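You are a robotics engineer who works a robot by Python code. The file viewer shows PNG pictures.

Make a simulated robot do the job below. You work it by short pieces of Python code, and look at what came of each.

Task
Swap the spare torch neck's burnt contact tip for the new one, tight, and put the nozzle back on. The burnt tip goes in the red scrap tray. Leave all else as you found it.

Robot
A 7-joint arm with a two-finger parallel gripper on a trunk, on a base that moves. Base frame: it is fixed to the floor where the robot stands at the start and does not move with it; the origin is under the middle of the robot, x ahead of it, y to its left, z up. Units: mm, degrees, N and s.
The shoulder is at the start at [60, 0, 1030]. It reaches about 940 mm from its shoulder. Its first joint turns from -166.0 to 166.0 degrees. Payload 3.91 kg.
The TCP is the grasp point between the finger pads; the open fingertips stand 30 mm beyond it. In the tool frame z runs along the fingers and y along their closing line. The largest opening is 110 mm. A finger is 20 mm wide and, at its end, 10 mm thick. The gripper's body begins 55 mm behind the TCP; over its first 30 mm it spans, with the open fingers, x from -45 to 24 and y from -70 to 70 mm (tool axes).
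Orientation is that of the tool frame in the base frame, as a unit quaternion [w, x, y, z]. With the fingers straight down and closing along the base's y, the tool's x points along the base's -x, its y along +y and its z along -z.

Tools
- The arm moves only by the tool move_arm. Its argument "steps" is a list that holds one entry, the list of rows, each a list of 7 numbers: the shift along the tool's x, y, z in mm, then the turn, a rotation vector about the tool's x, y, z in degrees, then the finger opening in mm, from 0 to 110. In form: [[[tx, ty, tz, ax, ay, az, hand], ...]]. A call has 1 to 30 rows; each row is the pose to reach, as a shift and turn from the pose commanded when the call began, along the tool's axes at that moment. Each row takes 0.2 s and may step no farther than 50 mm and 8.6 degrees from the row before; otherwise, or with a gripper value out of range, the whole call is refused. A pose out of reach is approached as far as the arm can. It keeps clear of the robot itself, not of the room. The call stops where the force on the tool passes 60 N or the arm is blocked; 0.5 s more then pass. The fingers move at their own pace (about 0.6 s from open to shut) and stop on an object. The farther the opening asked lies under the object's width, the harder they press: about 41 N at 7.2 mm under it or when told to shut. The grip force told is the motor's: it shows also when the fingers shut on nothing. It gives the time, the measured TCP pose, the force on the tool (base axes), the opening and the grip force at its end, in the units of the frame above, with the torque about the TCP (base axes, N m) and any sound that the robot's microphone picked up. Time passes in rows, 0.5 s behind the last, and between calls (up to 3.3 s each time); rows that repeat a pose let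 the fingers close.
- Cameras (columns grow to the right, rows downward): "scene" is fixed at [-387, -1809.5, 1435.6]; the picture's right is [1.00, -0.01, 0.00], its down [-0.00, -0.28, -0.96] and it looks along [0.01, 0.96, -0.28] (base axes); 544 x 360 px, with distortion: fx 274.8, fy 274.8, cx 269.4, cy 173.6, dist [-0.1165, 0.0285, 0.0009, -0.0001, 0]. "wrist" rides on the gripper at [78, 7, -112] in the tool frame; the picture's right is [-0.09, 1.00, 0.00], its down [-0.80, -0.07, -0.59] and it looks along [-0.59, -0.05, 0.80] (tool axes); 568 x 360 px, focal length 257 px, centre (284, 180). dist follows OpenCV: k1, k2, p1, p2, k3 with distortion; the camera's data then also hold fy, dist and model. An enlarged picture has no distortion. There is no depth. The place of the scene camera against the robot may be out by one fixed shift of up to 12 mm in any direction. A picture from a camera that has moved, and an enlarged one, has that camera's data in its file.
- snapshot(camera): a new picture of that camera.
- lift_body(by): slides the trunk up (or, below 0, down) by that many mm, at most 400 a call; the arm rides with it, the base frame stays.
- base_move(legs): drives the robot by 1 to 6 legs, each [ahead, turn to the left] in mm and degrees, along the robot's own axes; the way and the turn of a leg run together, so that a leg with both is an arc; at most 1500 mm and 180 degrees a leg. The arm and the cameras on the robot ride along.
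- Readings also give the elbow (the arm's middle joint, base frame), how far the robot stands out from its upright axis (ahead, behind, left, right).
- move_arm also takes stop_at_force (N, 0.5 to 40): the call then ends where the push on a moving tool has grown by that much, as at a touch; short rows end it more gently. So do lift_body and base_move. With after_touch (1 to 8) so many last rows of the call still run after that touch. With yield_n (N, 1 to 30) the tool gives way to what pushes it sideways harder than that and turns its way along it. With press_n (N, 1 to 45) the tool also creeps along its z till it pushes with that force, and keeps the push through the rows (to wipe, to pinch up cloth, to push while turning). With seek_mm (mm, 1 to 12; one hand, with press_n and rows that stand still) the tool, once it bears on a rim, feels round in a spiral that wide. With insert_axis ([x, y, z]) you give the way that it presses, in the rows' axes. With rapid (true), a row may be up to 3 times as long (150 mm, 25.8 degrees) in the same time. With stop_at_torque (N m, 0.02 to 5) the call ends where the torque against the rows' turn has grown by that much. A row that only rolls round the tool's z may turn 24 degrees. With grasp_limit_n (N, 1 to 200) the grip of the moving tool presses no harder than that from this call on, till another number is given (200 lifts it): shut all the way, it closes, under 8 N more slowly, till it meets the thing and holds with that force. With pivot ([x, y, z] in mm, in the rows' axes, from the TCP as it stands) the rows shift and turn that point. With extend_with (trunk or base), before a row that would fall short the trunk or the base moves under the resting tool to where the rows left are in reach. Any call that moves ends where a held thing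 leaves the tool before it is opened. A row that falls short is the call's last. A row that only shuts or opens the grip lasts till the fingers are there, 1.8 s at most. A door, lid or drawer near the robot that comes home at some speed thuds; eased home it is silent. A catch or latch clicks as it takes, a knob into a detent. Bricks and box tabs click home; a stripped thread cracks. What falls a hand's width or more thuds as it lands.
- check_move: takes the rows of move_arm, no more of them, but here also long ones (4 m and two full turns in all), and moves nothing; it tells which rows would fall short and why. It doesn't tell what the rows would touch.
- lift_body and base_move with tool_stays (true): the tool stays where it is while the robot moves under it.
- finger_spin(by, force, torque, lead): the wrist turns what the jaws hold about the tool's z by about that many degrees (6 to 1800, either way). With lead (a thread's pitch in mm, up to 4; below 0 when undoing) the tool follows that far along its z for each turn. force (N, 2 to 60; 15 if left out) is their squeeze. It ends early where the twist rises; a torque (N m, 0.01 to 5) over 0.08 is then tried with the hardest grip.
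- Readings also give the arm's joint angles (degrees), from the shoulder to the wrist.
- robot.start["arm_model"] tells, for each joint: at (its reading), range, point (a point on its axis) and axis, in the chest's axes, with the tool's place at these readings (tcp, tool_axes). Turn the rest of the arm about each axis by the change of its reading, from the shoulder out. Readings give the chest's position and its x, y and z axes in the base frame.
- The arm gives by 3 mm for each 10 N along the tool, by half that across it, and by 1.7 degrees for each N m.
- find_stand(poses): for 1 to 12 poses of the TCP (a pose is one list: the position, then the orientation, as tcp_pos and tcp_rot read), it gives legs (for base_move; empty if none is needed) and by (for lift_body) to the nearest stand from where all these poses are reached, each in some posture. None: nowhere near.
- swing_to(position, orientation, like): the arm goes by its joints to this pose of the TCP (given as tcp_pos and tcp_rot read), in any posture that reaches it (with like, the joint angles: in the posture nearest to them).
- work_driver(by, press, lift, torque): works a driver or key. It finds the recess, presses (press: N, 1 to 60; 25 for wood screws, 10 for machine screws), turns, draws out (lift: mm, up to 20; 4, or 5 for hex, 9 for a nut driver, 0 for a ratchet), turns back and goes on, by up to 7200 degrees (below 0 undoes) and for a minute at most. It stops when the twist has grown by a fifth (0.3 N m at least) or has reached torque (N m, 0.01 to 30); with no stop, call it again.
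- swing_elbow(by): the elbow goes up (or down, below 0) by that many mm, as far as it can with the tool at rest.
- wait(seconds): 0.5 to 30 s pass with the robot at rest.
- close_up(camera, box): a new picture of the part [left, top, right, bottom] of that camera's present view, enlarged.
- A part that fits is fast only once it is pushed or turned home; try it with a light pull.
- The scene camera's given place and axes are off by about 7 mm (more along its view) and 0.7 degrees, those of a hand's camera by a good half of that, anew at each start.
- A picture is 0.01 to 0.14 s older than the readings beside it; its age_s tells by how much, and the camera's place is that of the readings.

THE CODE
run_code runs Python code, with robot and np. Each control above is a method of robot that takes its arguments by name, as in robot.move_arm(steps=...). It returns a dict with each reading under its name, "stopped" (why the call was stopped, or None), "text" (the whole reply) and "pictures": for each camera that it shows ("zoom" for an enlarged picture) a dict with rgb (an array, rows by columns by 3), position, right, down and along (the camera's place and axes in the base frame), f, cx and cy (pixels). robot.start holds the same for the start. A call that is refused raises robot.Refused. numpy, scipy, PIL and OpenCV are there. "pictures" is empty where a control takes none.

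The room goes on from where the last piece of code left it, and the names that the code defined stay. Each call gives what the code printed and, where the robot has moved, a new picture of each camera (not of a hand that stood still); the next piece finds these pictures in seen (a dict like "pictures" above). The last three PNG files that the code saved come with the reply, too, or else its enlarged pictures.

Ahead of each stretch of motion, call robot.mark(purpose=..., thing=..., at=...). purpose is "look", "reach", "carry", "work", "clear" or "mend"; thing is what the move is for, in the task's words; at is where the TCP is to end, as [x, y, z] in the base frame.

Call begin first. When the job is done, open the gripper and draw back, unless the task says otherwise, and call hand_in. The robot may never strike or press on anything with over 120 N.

Request:
begin()

```text
The code runs in /workdir/runs/start0.
clock: 0.0
tcp_pos: [384.5, 144.6, 1209.6]
tcp_rot: [0.0, 0.001, 1.0, 0.0]
wrist_force: [0.1, 0.5, 0.2]
ft_torque: [-0.01, 0.01, 0.05]
grip_width: 110.2
grasp_force: 0.0
joint angles: [-14.9, -5.1, 8.3, 100.7, 0.7, 84.4, 23.1]
elbow: [63.4, 3.8, 1414.8]
trunk travel left (down, up): [-475.0, 135.0]
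robot x, y, heading: [-0.2, 1.0, -0.0]
stands out: [437.0, 250.0, 258.0, 258.0]
chest position: [-0.3, 0.0, 1030.6]
chest axes: [[1.0, 0.0, 0.0], [0.0, 1.0, -0.0001], [0.0, 0.0001, 1.0]]
at 0 s; pictures: scene, wrist
```

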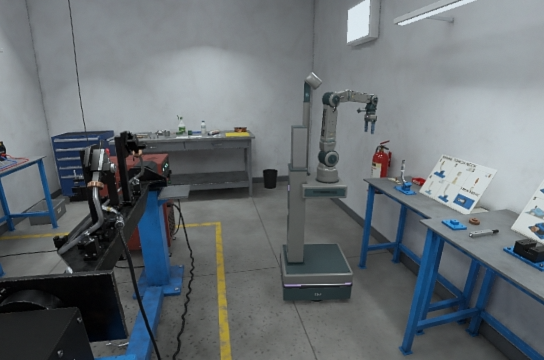

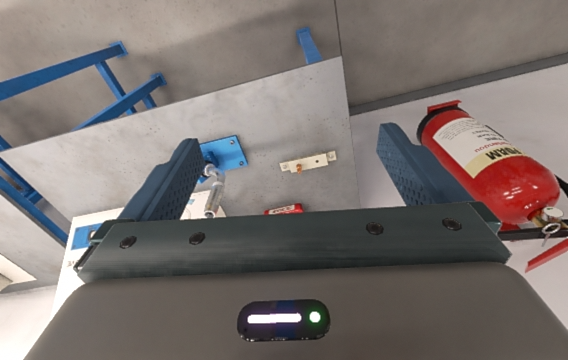

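```python
import numpy as np, cv2
from PIL import Image
print(robot.start.keys())
print(robot.start['arm_model'])
for k,p in robot.start['pictures'].items():
    print(k,{a:b for a,b in p.items() if a!='rgb'})
def save(im,name,sc=1):
    I=Image.fromarray(np.asarray(im).astype(np.uint8))
    if sc!=1: I=I.resize((int(I.width*sc),int(I.height*sc)),Image.LANCZOS)
    I.save(name)
z1=robot.close_up(camera='scene',box=[360,130,510,230]); print(z1['pictures'].keys()); print(z1['text'])
z2=robot.close_up(camera='scene',box=[380,150,440,205])
z3=robot.close_up(camera='wrist',box=[170,115,350,230])
for i,z in enumerate([z1,z2,z3]):
    p=z['pictures']['zoom']; print(p['rgb'].shape,{a:b for a,b in p.items() if a!='rgb'})
    save(p['rgb'],f'z{i}.png',2)
```

```text
dict_keys(['stopped', 'text', 'clock', 'tcp_pos', 'tcp_rot', 'wrist_force', 'ft_torque', 'grip_width', 'grasp_force', 'joint angles', 'elbow', 'trunk travel left (down, up)', 'robot x, y, heading', 'stands out', 'chest position', 'chest axes', 'pictures', 'arm_model'])
{'at': [-14.92, -5.11, 8.28, 100.7, 0.74, 84.35, 23.09], 'range': [[-164.0, 164.0], [-84.0, 118.0], [-147.0, 147.0], [2.0, 147.0], [-164.0, 164.0], [-115.0, 115.0], [-172.0, 172.0]], 'point': [[60.0, -0.1, -159.9], [60.0, -0.1, 0.1], [50.2, -2.7, 113.6], [61.9, 6.0, 381.9], [167.6, 51.6, 408.5], [385.5, 144.5, 385.1], [385.5, 144.5, 315.1]], 'axis': [[0.0, 0.0001, -1.0], [-0.2574, 0.9663, 0.0001], [-0.0861, -0.023, 0.996], [-0.3933, 0.9193, -0.0127], [0.9154, 0.3903, -0.0983], [-0.3922, 0.9199, 0.0002], [0.0, 0.0002, -1.0]], 'slides': [False, False, False, False, False, False, False], 'tcp': [385.5, 144.5, 180.1], 'tool_axes': [[-1.0, 0.0, 0.0], [0.0, 1.0, 0.0002], [0.0, 0.0002, -1.0]]}
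scene {'position': array([ -387. , -1809.5,  1435.6]), 'right': array([ 0.9999, -0.0128,  0.    ]), 'down': array([-0.0036, -0.2787, -0.9604]), 'along': array([ 0.0123,  0.9603, -0.2787]), 'f': 274.8, 'cx': 269.4, 'cy': 173.6, 'fy': 274.8, 'dist': array([-1.165e-01,  2.850e-02,  9.000e-04, -1.000e-04,  0.000e+00]), 'model': 'radial', 'age_s': 0.081}
wrist {'position': array([ 308.1,  152.4, 1320.9]), 'right': array([ 8.720e-02,  9.962e-01, -1.000e-04]), 'down': array([ 0.8008, -0.07  ,  0.5949]), 'along': array([ 0.5926, -0.0519, -0.8038]), 'f': 256.7, 'cx': 284.0, 'cy': 180.0, 'age_s': 0.038}
dict_keys(['zoom'])
3.17 times; it has an f, cx and cy of its own
(358, 544, 3) {'position': array([ -387. , -1809.5,  1435.6]), 'right': array([ 0.9999, -0.0128,  0.    ]), 'down': array([-0.0036, -0.2787, -0.9604]), 'along': array([ 0.0123,  0.9603, -0.2787]), 'f': 871.8, 'cx': -291.2, 'cy': 157.7, 'age_s': 0.081}
(358, 544, 3) {'position': array([ -387. , -1809.5,  1435.6]), 'right': array([ 0.9999, -0.0128,  0.    ]), 'down': array([-0.0036, -0.2787, -0.9604]), 'along': array([ 0.0123,  0.9603, -0.2787]), 'f': 1709.9, 'cx': -635.1, 'cy': 154.6, 'age_s': 0.081}
(360, 568, 3) {'position': array([ 308.1,  152.4, 1320.9]), 'right': array([ 8.720e-02,  9.962e-01, -1.000e-04]), 'down': array([ 0.8008, -0.07  ,  0.5949]), 'along': array([ 0.5926, -0.0519, -0.8038]), 'f': 803.5, 'cx': 359.1, 'cy': 203.5, 'age_s': 0.038}
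at 0 s; pictures: z0.png, z1.png, z2.png
```

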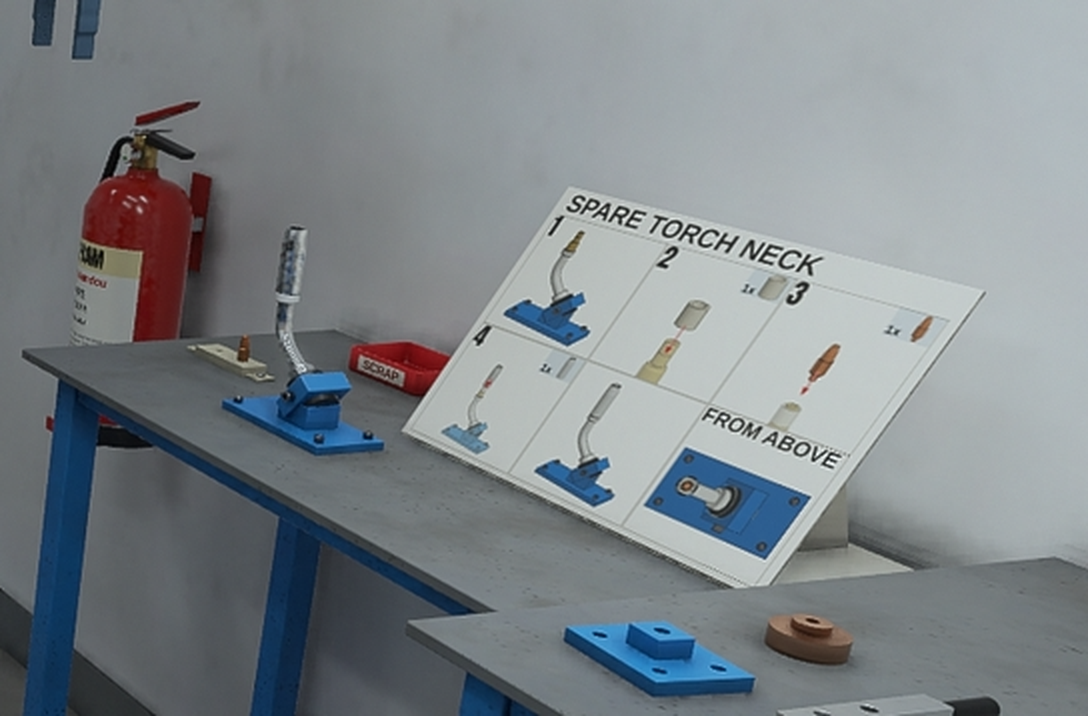

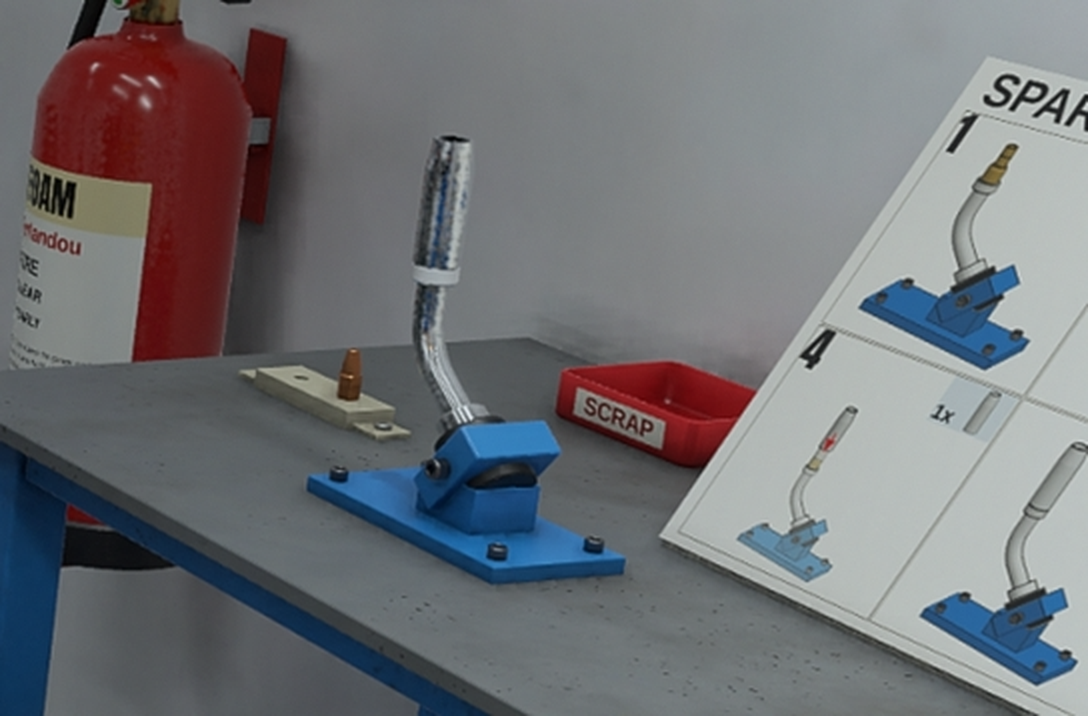

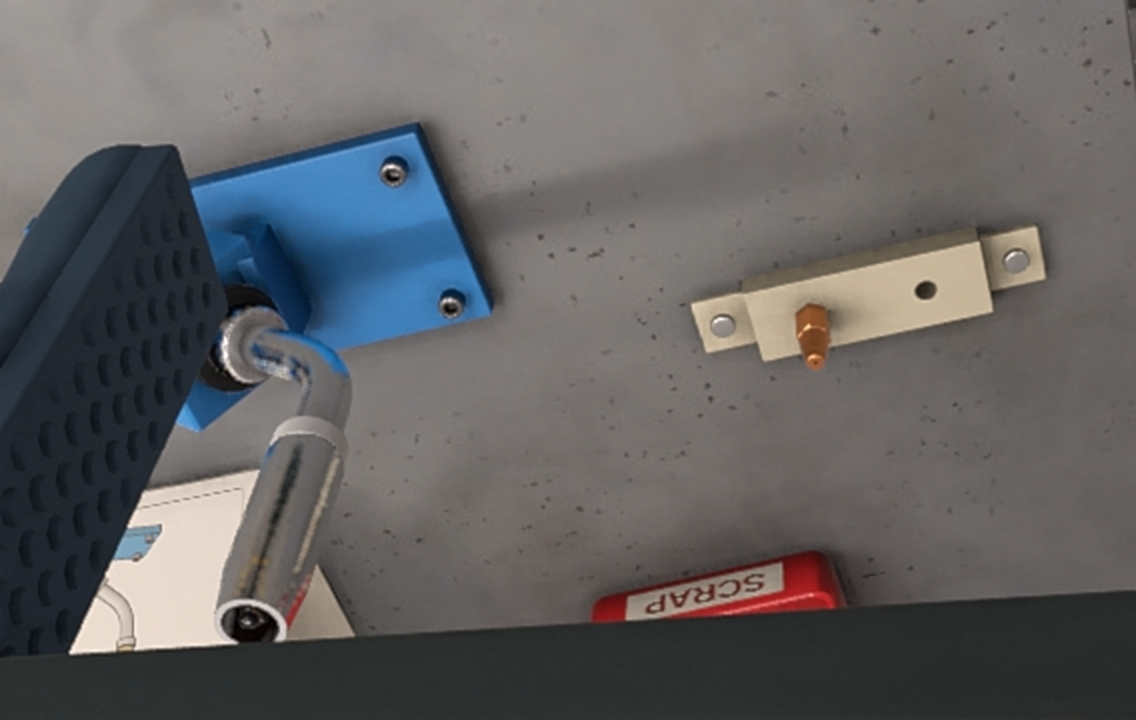

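```python
for i,b in enumerate([[425,155,470,190],[445,160,495,200],[415,175,480,215]]):
    z=robot.close_up(camera='scene',box=b)
    p=z['pictures']['zoom']; print(z['text'])
    save(p['rgb'],f'z{i}.png',2)
```

```text
9.64 times; it has an f, cx and cy of its own
8.30 times; it has an f, cx and cy of its own
7.22 times; it has an f, cx and cy of its own
at 0 s; pictures: z0.png, z1.png, z2.png
```

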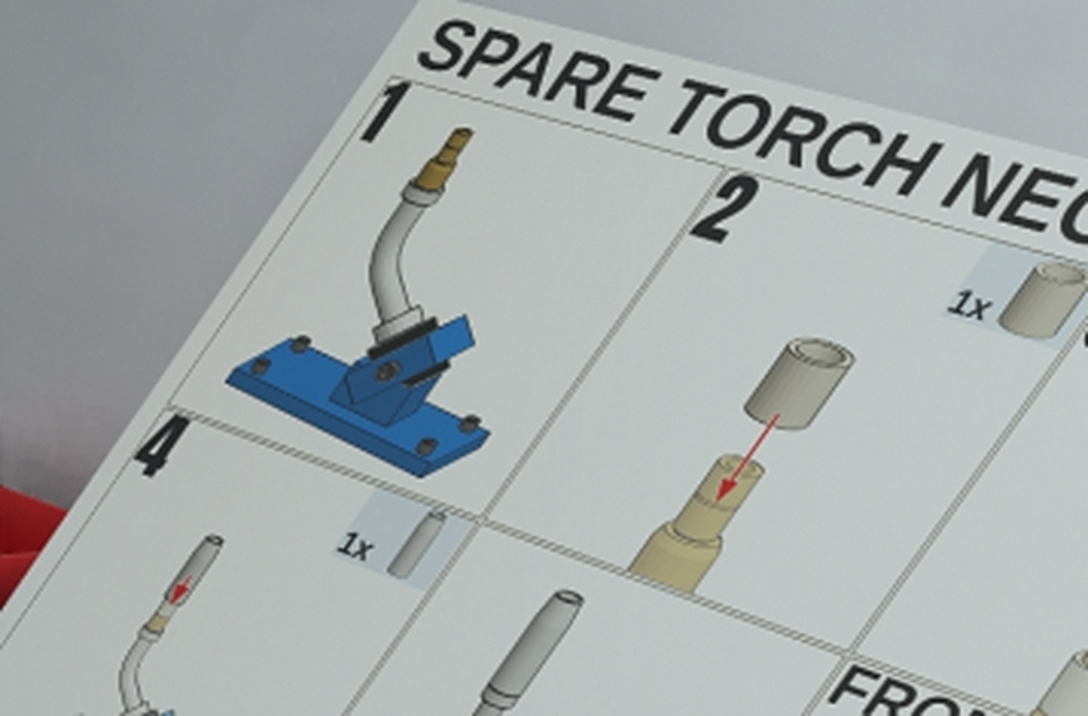

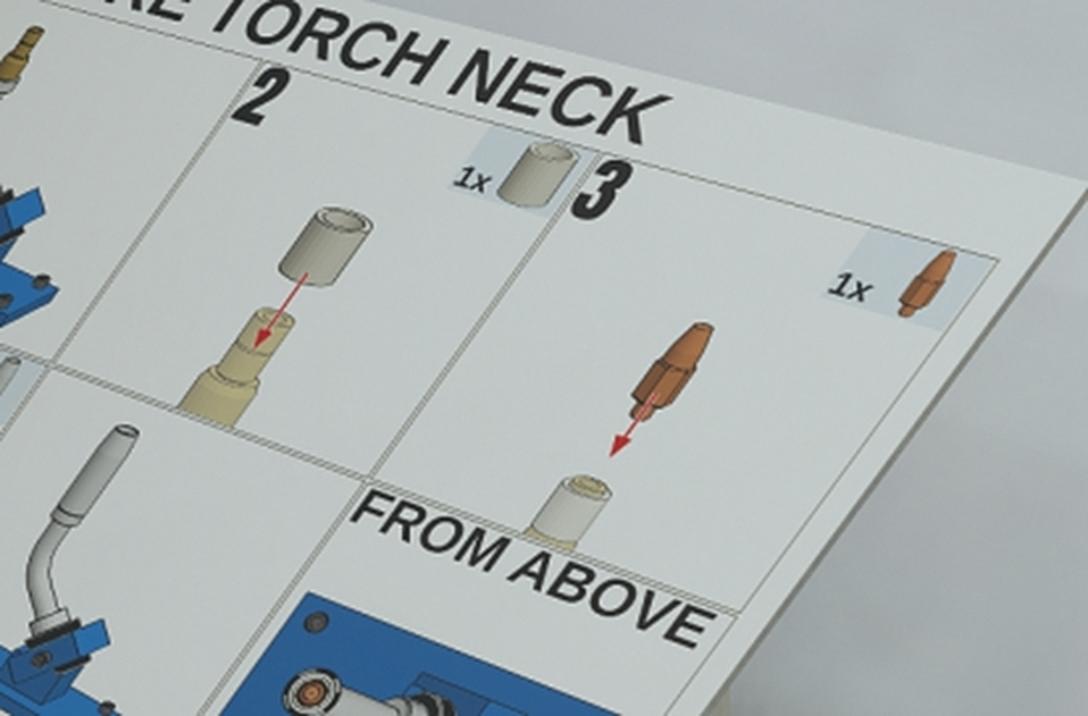

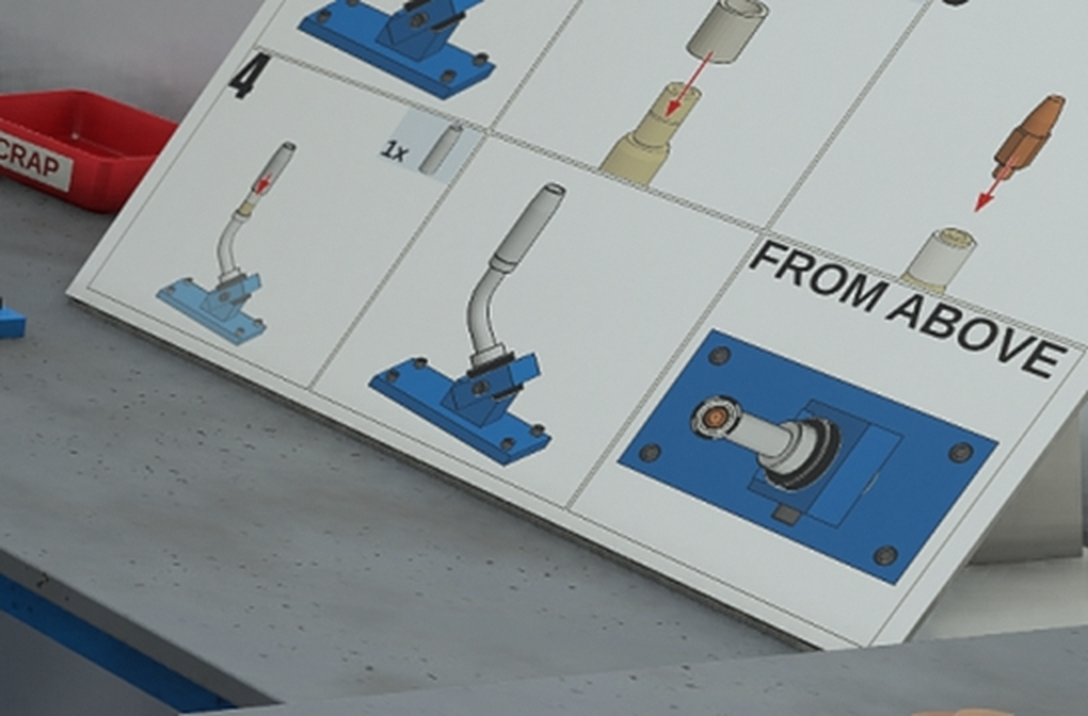

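```python
from scipy.spatial.transform import Rotation as Rot
def ray(p,u,v):
    d=p['along']+p['right']*(u-p['cx'])/p['f']+p['down']*(v-p['cy'])/p['f']
    return np.array(p['position'],float), d/np.linalg.norm(d)
def proj(p,X):
    d=np.array(X,float)-p['position']; z=d@p['along']
    return np.array([p['cx']+p['f']*(d@p['right'])/z, p['cy']+p['f']*(d@p['down'])/z])
def tri(rays):
    A=np.zeros((3,3));b=np.zeros(3)
    for o,d in rays:
        M=np.eye(3)-np.outer(d,d);A+=M;b+=M@o
    X=np.linalg.solve(A,b)
    return X,[float(np.linalg.norm(np.cross(X-o,d))) for o,d in rays]
def onz(p,u,v,z):
    o,d=ray(p,u,v); return o+d*(z-o[2])/d[2]
def zoom(cam,box,name=None,sc=2):
    p=robot.close_up(camera=cam,box=[int(round(b)) for b in box])['pictures']['zoom']
    if name: save(p['rgb'],name,sc)
    return p
def P2(u,v,sc=2): return ((u+.5)/sc-.5,(v+.5)/sc-.5)
S1=zoom('scene',[385,155,425,200],'z0.png')
W1=zoom('wrist',[190,130,260,222],'z1.png')
W2=zoom('wrist',[275,140,345,185],'z2.png')
print(S1['f'],W1['f'],W2['f'])
```

```text
2105.3 1004.3 2053.3
at 0 s; pictures: z0.png, z1.png, z2.png
```

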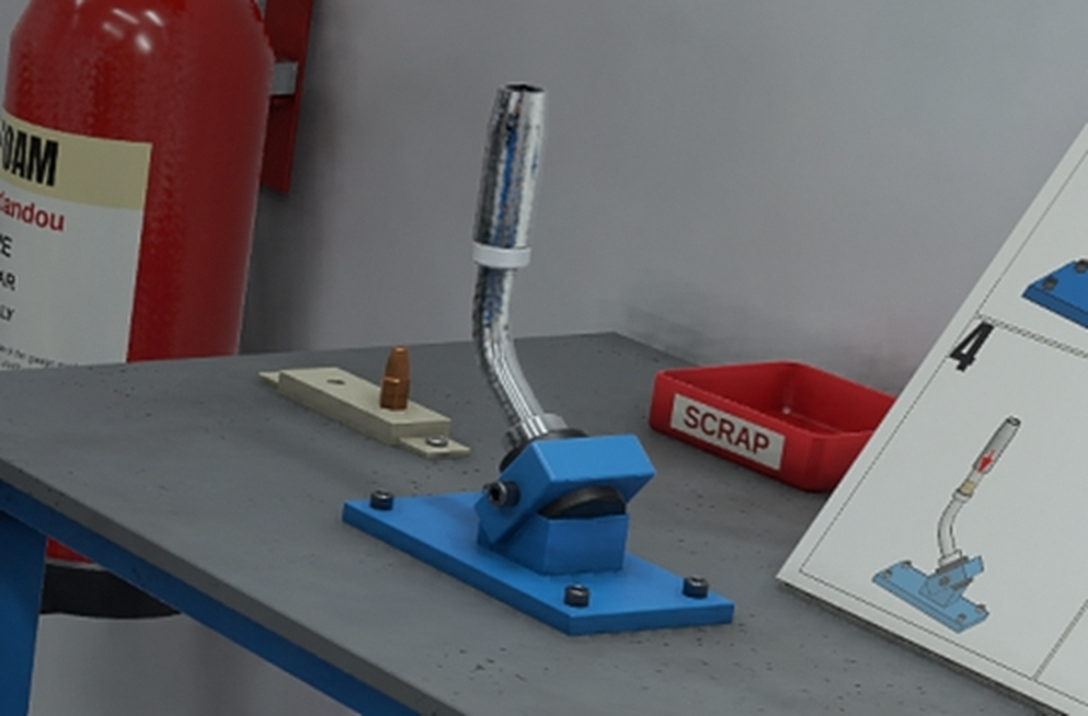

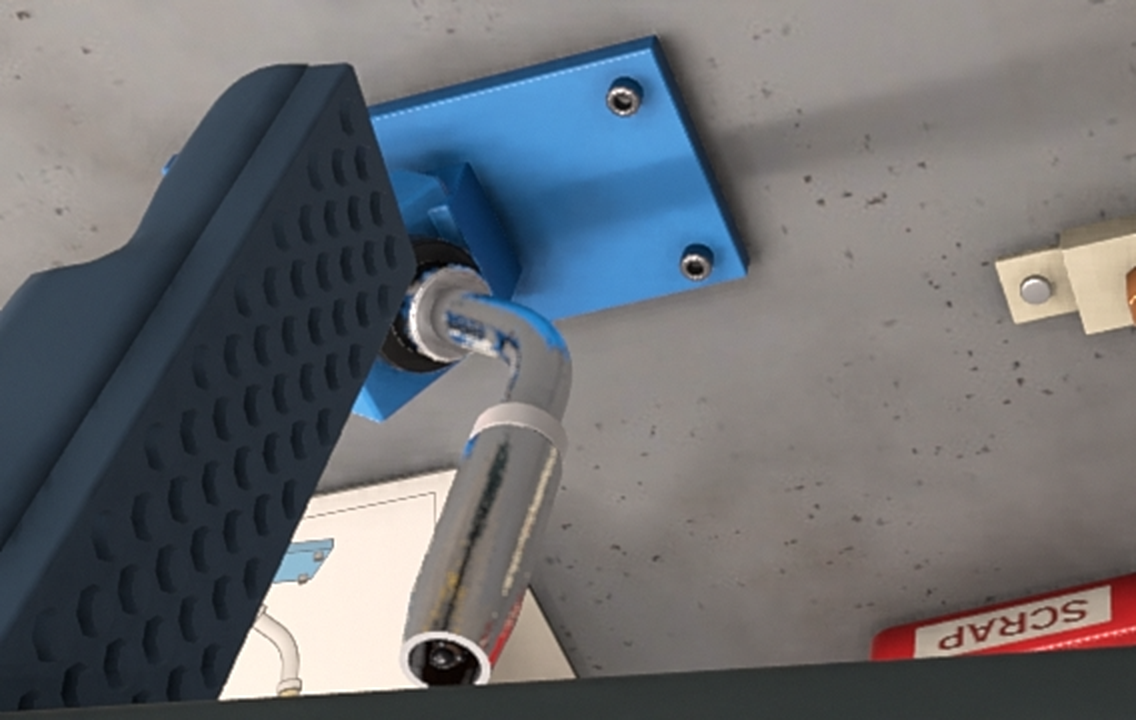

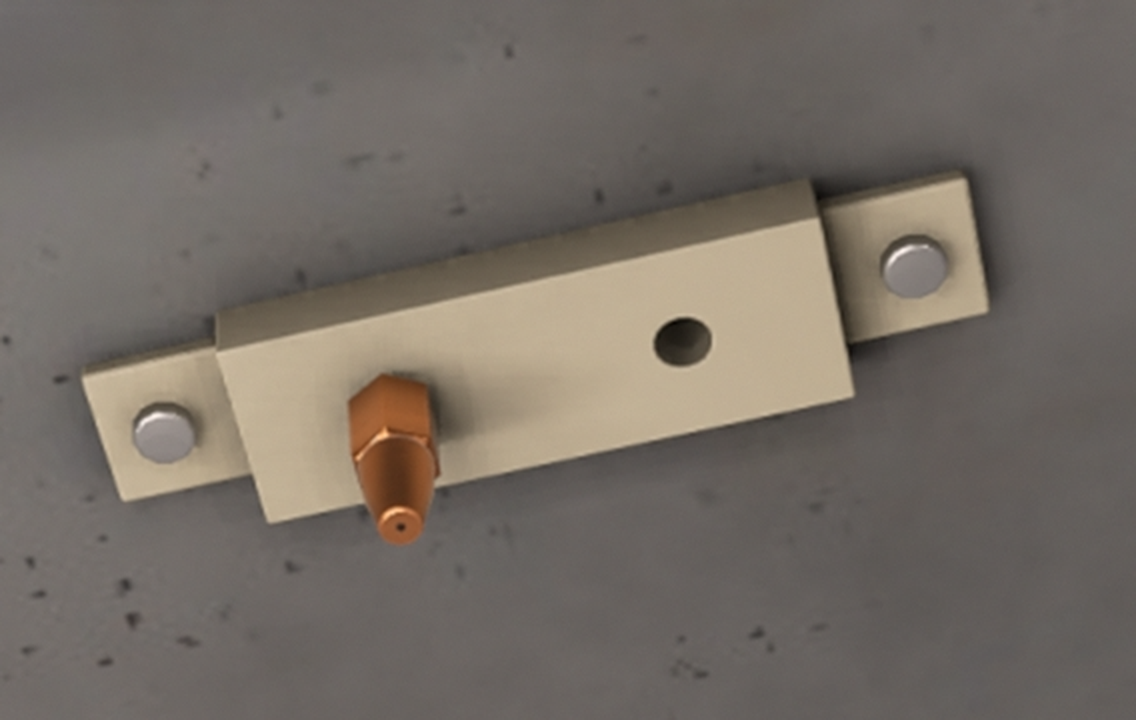

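```python
pts={
'nozzle_top':[(S1,(522,88)),(W1,(447,661))],
'collar':[(S1,(501,256)),(W1,(519,440))],
'screwA':[(S1,(381,494)),(W1,(624,99))],
'platecorner':[(S1,(344,503)),(W1,(655,46))],
'tip_top':[(S1,(400,348)),(W2,(400,526))],
'hole':[(S1,(336,382)),(W2,(682,341))],
'rivet':[(S1,(437,441)),(W2,(164,436))],
'blk1':[(S1,(279,371)),(W2,(818,217))],
'blk2':[(S1,(449,419)),(W2,(270,522))],
}
for k,v in pts.items():
    X,e=tri([ray(p,*P2(*uv)) for p,uv in v]); print(k,X.round(1),np.round(e,1))
```

```text
nozzle_top [ 587.7    5.7 1008.5] [8.5 8.5]
collar [589.2   4.5 930.4] [8.6 8.6]
screwA [558.8  17.4 812.2] [10.2 10.2]
platecorner [547.3  27.4 804.2] [10.1 10.1]
tip_top [632.2 160.9 840. ] [11.2 11.2]
hole [624.8 204.1 808.5] [11.4 11.4]
rivet [639.2 127.  802.7] [10.9 10.9]
blk1 [605.4 223.9 808.1] [11.9 11.9]
blk2 [651.4 141.9 809.3] [11.1 11.1]
at 0 s; pictures: none, as the robot has not moved
```

```python
def Rq(q): return Rot.from_quat([q[1],q[2],q[3],q[0]]).as_matrix()
st=robot.start
T0=np.array(st['tcp_pos']);R0=Rq(st['tcp_rot'])
print(st['tcp_pos'],st['tcp_rot'])
def draw(p,pts,name,sc=2,col=(0,255,0)):
    I=np.array(Image.fromarray(p['rgb'].astype(np.uint8)).resize((p['rgb'].shape[1]*sc,p['rgb'].shape[0]*sc),Image.LANCZOS))
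    for X in pts:
        u=(proj(p,X)+.5)*sc-.5
        cv2.drawMarker(I,(int(round(u[0])),int(round(u[1]))),col,cv2.MARKER_CROSS,10,1)
    Image.fromarray(I).save(name)
fp=[T0+R0@np.array([x,y,z]) for x in(-10,10) for y in(-55,55) for z in (30,0)]
FL=zoom('wrist',[120,125,230,225]);FR=zoom('wrist',[360,110,470,210]);FS=zoom('scene',[350,100,395,140])
draw(FL,fp,'z0.png');draw(FR,fp,'z1.png');draw(FS,fp,'z2.png')
for p in (FL,FR,FS):
    print([((proj(p,X)+.5)*2-.5).round(0) for X in fp])
print(R0.T@(FL['position']-T0),R0.T@FL['along'],R0.T@FL['right'])
```

```text
[384.5, 144.6, 1209.6] [0.0, 0.001, 1.0, 0.0]
[array([748., 280.]), array([646., 490.]), array([1974.,  191.]), array([2082.,  393.]), array([682.,  82.]), array([559., 274.]), array([2002.,  -22.]), array([2126.,  159.])]
[array([-980.,  388.]), array([-1082.,   598.]), array([246., 299.]), array([354., 501.]), array([-1046.,   190.]), array([-1169.,   382.]), array([274.,  86.]), array([398., 267.])]
[array([603., 594.]), array([611., 520.]), array([503., 560.]), array([510., 489.]), array([554., 594.]), array([562., 520.]), array([457., 560.]), array([464., 489.])]
[  76.41544718    7.64718455 -111.3       ] [-0.59270261 -0.0507147   0.8038    ] [-8.52074276e-02  9.96372407e-01  1.00000000e-04]
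at 0 s; pictures: z0.png, z1.png, z2.png
```

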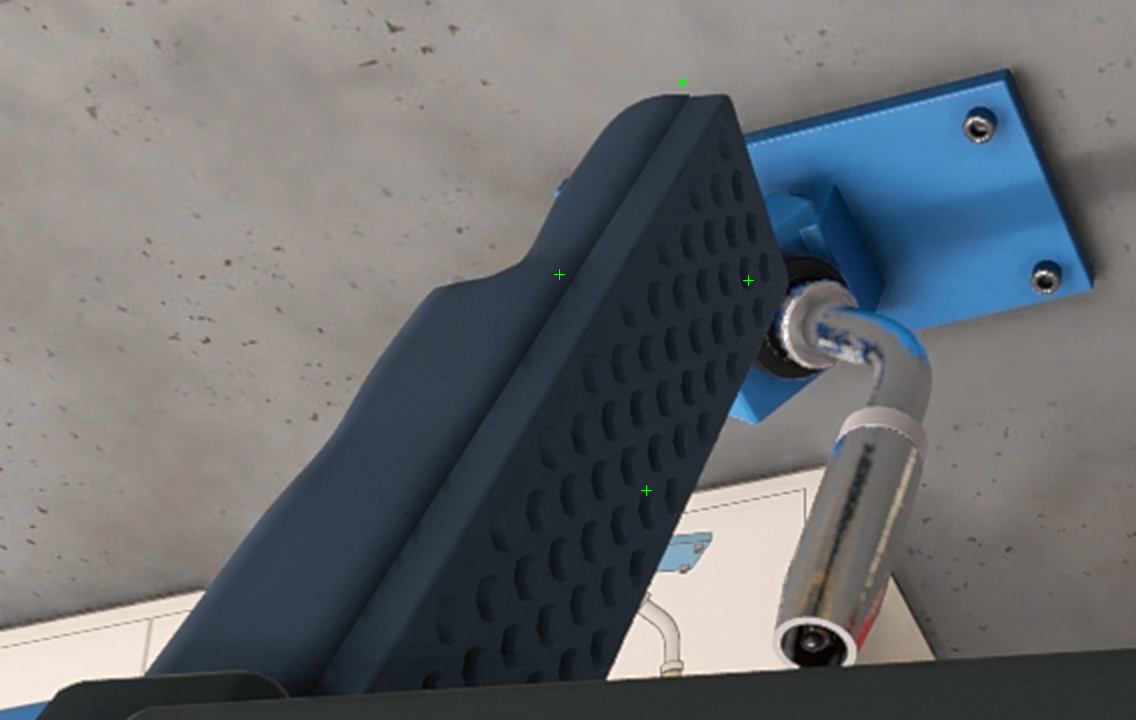

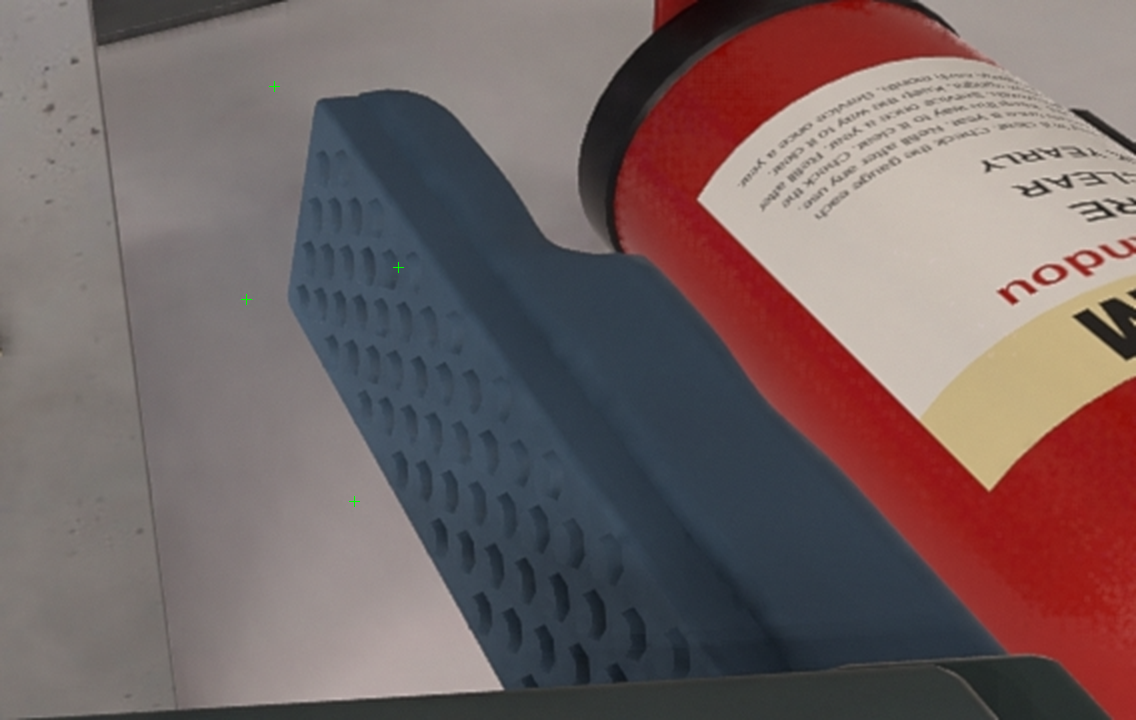

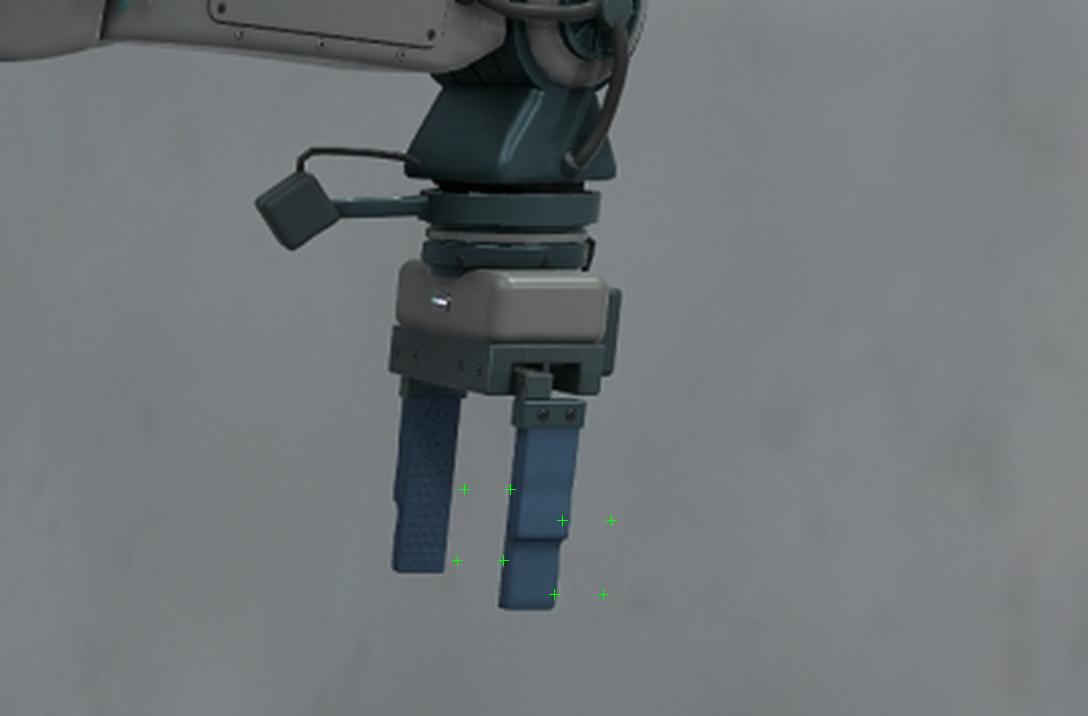

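```python
from scipy.optimize import least_squares
def corr(p,c):
    # c: shift along the camera's right/down/along, then rotation vector (deg) in camera axes
    B=np.array([p['right'],p['down'],p['along']],float).T
    U,_,Vt=np.linalg.svd(B);B=U@Vt
    B2=B@Rot.from_rotvec(np.radians(c[3:6])).as_matrix()
    q=dict(p);q['position']=np.array(p['position'])+B@c[:3];q['right'],q['down'],q['along']=B2.T
    return q
def tp(x,y,z): return T0+R0@np.array([x,y,z])
fobs=[(FL,tp(10,-55,30),(729,93)),(FL,tp(-10,-55,30),(788,272)),(FR,tp(10,55,30),(318,98)),(FR,tp(-10,55,30),(287,298))]
sobs=[(FS,tp(10,55,30),(396,573)),(FS,tp(-10,55,30),(444,573)),(FS,tp(10,-65,30),(503,610)),(FS,tp(-10,-65,30),(555,610))]
names=list(pts)
def res(x):
    cw=x[:6];cs=x[6:12];r=list(cw/np.array([2.3]*3+[.25]*3))+list(cs/np.array([8]*3+[.45]*3))
    for p,X,uv in fobs: r+=list((proj(corr(p,cw),X)-P2(*uv))/3)
    for p,X,uv in sobs: r+=list((proj(corr(p,cs),X)-P2(*uv))/1.5)
    for i,k in enumerate(names):
        X=x[12+3*i:15+3*i]
        for p,uv in pts[k]: r+=list((proj(corr(p,cs if p is S1 else cw),X)-P2(*uv))/1.5)
    return np.array(r)
x0=np.r_[np.zeros(12),np.concatenate([tri([ray(p,*P2(*uv)) for p,uv in pts[k]])[0] for k in names])]
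s=least_squares(res,x0);cw=s.x[:6];cs=s.x[6:12]
print(cw.round(2),cs.round(2),np.round(res(s.x),1))
for i,k in enumerate(names): print(k,s.x[12+3*i:15+3*i].round(1))
S1c=corr(S1,cs)
```

```text
[-3.25 -0.29 -0.77 -0.04 -0.12 -0.19] [1.09 1.06 1.73 0.23 0.59 0.2 ] [-1.4 -0.1 -0.3 -0.2 -0.5 -0.8  0.1  0.1  0.2  0.5  1.3  0.4 -0.1 -1.5
  0.4  1.5 -0.3 -1.  -0.3  1.   0.6 -0.1 -0.1 -0.1  0.4 -0.  -0.6 -0.1
 -0.4  0.4 -0.   0.3 -0.8  0.6 -0.1  0.6  0.1 -0.   0.  -0.1 -0.1  0.
 -0.   0.1  0.2 -0.1  0.  -0.1 -0.   0.  -0.   0.   0.2 -0.1  0.  -0.1
  0.2 -0.1  0.  -0.1  0.3 -0.2  0.  -0.1]
nozzle_top [ 600.2   -3.6 1008. ]
collar [600.5  -4.4 930.3]
screwA [568.7   9.1 814.1]
platecorner [557.   19.1 806.3]
tip_top [644.5 153.8 840.6]
hole [636.6 197.1 809.6]
rivet [651.  119.4 803.6]
blk1 [617.  216.8 809.8]
blk2 [663.6 134.5 810. ]
at 0 s; pictures: none, as the robot has not moved
```

```python
zb=798
for n,uv in {'tray_fl':(652,428),'tray_fr':(815,491),'placard_bl':(778,582),'bench_backleft':(612,333),'plate_near':(570,634),'plate_nearR':(733,622)}.items():
    print(n,onz(S1c,*P2(*uv),zb).round(0))
for zt in (820,825,830):
  print(zt,[onz(S1c,*P2(*uv),zt).round(0) for uv in [(655,374),(785,362),(818,435),(895,398)]])
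Wf=corr(robot.start['pictures']['wrist'],cw)
for n,uv in {'bench_corner':(342,56),'bench_front':(100,123),'tray1':(302,203),'tray2':(265,210),'plac':(219,204)}.items(): print(n,onz(Wf,*uv,zb).round(0))
S2=zoom('scene',[395,165,445,200],'z0.png')
W3=zoom('wrist',[60,180,240,280],'z1.png')
```

```text
tray_fl [776. 154. 798.]
tray_fr [801.  55. 798.]
placard_bl [711. -69. 798.]
bench_backleft [844. 319. 798.]
plate_near [ 585. -132.  798.]
plate_nearR [ 663. -119.  798.]
820 [array([785., 173., 820.]), array([861., 192., 820.]), array([809.,  73., 820.]), array([881., 131., 820.])]
825 [array([775., 157., 825.]), array([851., 176., 825.]), array([799.,  58., 825.]), array([870., 115., 825.])]
830 [array([766., 141., 830.]), array([841., 159., 830.]), array([790.,  43., 830.]), array([860.,  99., 830.])]
bench_corner [415. 247. 798.]
bench_front [ 506. -273.  798.]
tray1 [775. 156. 798.]
tray2 [792.  52. 798.]
plac [760. -70. 798.]
at 0 s; pictures: z0.png, z1.png
```

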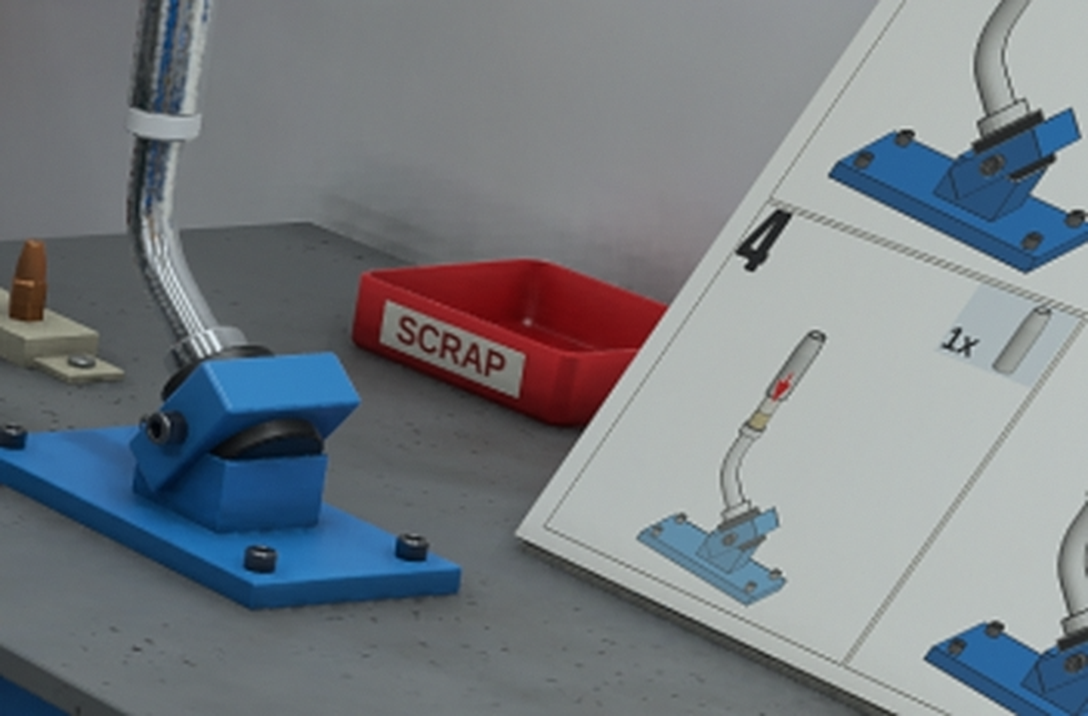

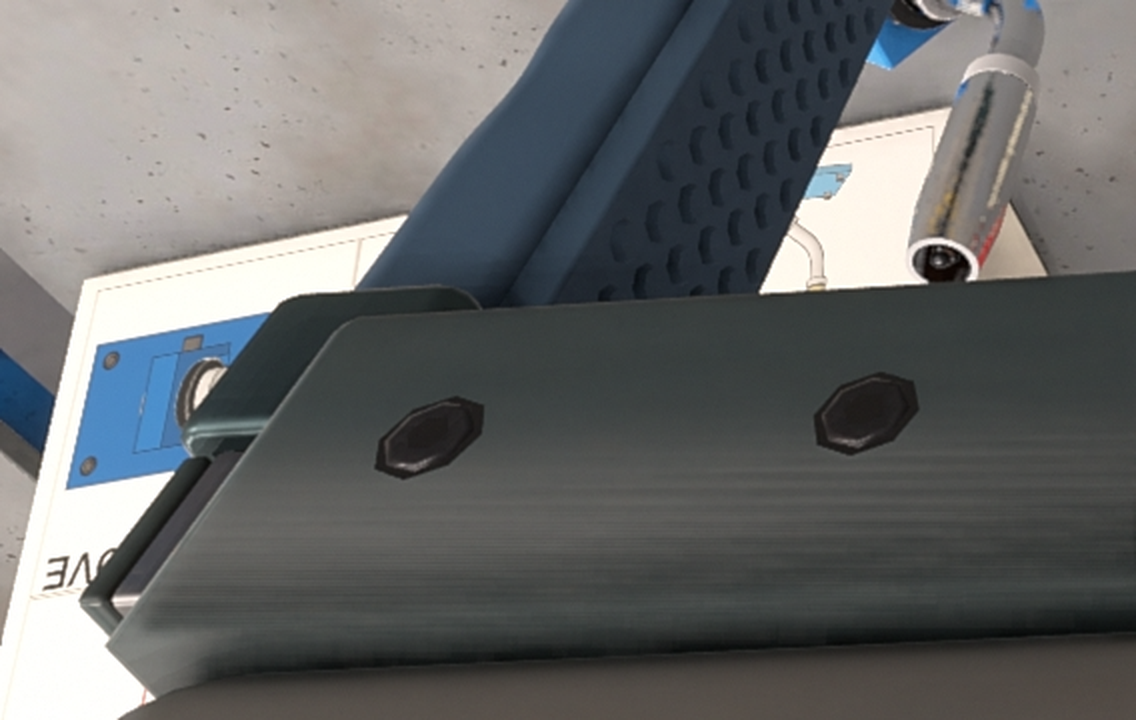

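```python
from scipy.spatial.transform import Slerp
from scipy.interpolate import CubicSpline
Rdown=np.array([[-1,0,0],[0,1,0],[0,0,-1.]])
def Ryaw(a): return Rot.from_euler('z',a,degrees=True).as_matrix()@Rdown
G={'T':T0.copy(),'R':R0.copy(),'g':110.,'last':st}
def show(r):
    print({k:r.get(k) for k in ['stopped','clock','tcp_pos','tcp_rot','wrist_force','ft_torque','grip_width','grasp_force','joint angles']})
def sync(r):
    G['last']=r;G['T']=np.array(r['tcp_pos'],float);G['R']=Rq(r['tcp_rot'])
def rows_for(poses):
    rows=[]
    for T,R,g in poses:
        rows.append([float(a) for a in list(G['R'].T@(np.array(T)-G['T']))+list(np.degrees(Rot.from_matrix(G['R'].T@R).as_rotvec()))+[g]])
    return rows
def path(way,R=None,g=None,n=None,vmax=42,gspan=(0,1),rspan=(0,1),ease=True):
    # smooth path through waypoints with eased speed
    W=np.array([G['T']]+[np.array(w,float) for w in way])
    R=G['R'] if R is None else R; g=G['g'] if g is None else g
    if len(W)>2:
        from scipy.interpolate import BSpline
        k=min(2,len(W)-1);kn=np.r_[[0]*k,np.linspace(0,1,len(W)-k+1),[1]*k]
        C=BSpline(kn,W,k)(np.linspace(0,1,400))
    else: C=W[0]+np.linspace(0,1,400)[:,None]*(W[1]-W[0])
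    L=np.r_[0,np.cumsum(np.linalg.norm(np.diff(C,axis=0),axis=1))]
    ang=np.degrees(Rot.from_matrix(G['R'].T@R).magnitude())
    if n is None: n=int(max(2,np.ceil(1.5*L[-1]/vmax),np.ceil(1.5*ang/8/(rspan[1]-rspan[0]))))
    sl=Slerp([0,1],Rot.from_matrix([G['R'],R]));out=[]
    for i in range(1,n+1):
        t=i/n;s=3*t*t-2*t**3 if ease else t
        T=np.array([np.interp(s*L[-1],L,C[:,j]) for j in range(3)]) if L[-1]>1e-6 else W[-1]
        sg=np.clip((t-gspan[0])/(gspan[1]-gspan[0]),0,1)
        tr=np.clip((t-rspan[0])/(rspan[1]-rspan[0]),0,1);sr=3*tr*tr-2*tr**3 if ease else tr
        out.append((T,sl(np.clip(sr,0,1)).as_matrix(),G['g']+(g-G['g'])*sg))
    return out
def run(poses,quiet=False,**kw):
    r=robot.move_arm(steps=[rows_for(poses)],**kw)
    G['g']=poses[-1][2]
    if r['stopped'] or any(k in kw for k in('press_n','yield_n')): sync(r)
    else: G['last']=r;G['T']=np.array(poses[-1][0],float);G['R']=poses[-1][1]
    if not quiet: print(r['text']); print('cmd',G['T'].round(1))
    return r
def mark(p,t,at): robot.mark(purpose=p,thing=t,at=[float(round(a,1)) for a in at])
tgt=[600,-4,1062]
ps=path([[570,15,1150],tgt],R=Rdown,g=56)
print(robot.check_move(steps=[rows_for(ps)])['text'])
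mark('reach','nozzle',tgt)
r=run(ps)
p=r['pictures']['wrist'];T=np.array(r['tcp_pos']);R=Rq(r['tcp_rot'])
print(R.T@(p['position']-T),R.T@p['along'],R.T@p['right'])
W4=zoom('wrist',[225,100,345,200],'z0.png')
W4b=zoom('wrist',[200,40,440,190],'z1.png')
S3=zoom('scene',[385,140,425,185],'z2.png')
r4=r
```

```text
every row is in reach
clock: 2.9
tcp_pos: [601.6, -4.2, 1062.6]
tcp_rot: [0.002, -0.001, 1.0, 0.002]
wrist_force: [-1.1, -0.7, 0.5]
ft_torque: [0.0, -0.01, 0.0]
grip_width: 56.3
grasp_force: 0.1
joint angles: [-0.7, 25.9, -1.7, 84.8, 0.9, 69.2, -1.2]
elbow: [258.5, 1.6, 1357.1]
joints allow a turn about the tool's z of: [210.0, -210.0]
trunk travel left (down, up): [-475.0, 135.0]
robot x, y, heading: [-0.2, 1.0, -0.0]
stands out: [646.0, 250.0, 258.0, 258.0]
chest position: [-0.2, 0.0, 1030.6]
chest axes: [[1.0, 0.0, -0.0001], [0.0, 1.0, 0.0], [0.0001, 0.0, 1.0]]
cmd [ 600.   -4. 1062.]
Traceback (most recent call last):
  File "code8", line 49, in <module>
    p=r['pictures']['wrist'];T=np.array(r['tcp_pos']);R=Rq(r['tcp_rot'])
      ~~~~~~~~~~~~~^^^^^^^^^
KeyError: 'wrist'
at 3 s; pictures: scene, wrist
```

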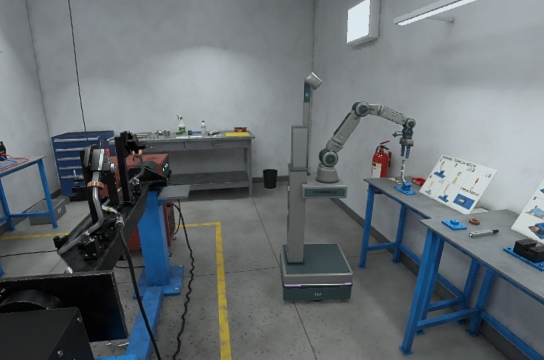

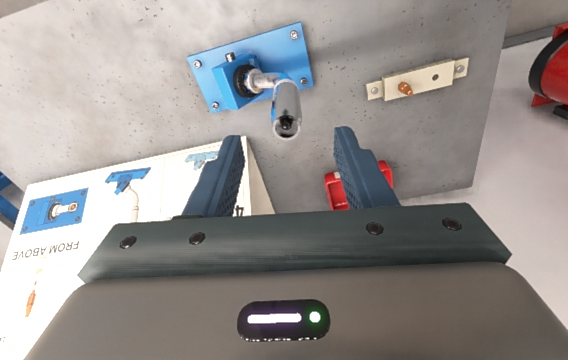

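```python
r4=r
T=np.array(r['tcp_pos']);R=Rq(r['tcp_rot'])
W4=zoom('wrist',[215,65,360,155],'z0.png')
p=W4
print(p['position'],R.T@(p['position']-T),R.T@p['along'],R.T@p['right'])
W4b=zoom('wrist',[180,10,330,115],'z1.png')
W4c=zoom('wrist',[355,45,480,115],'z2.png')
S3=zoom('scene',[385,140,425,185])
```

```text
[ 523.6    2.  1173.8] [  77.54162893    6.80091179 -111.48508143] [-0.59158307 -0.05409961  0.80436537] [-0.08899475  0.99602653  0.00153644]
at 3 s; pictures: z0.png, z1.png, z2.png
```

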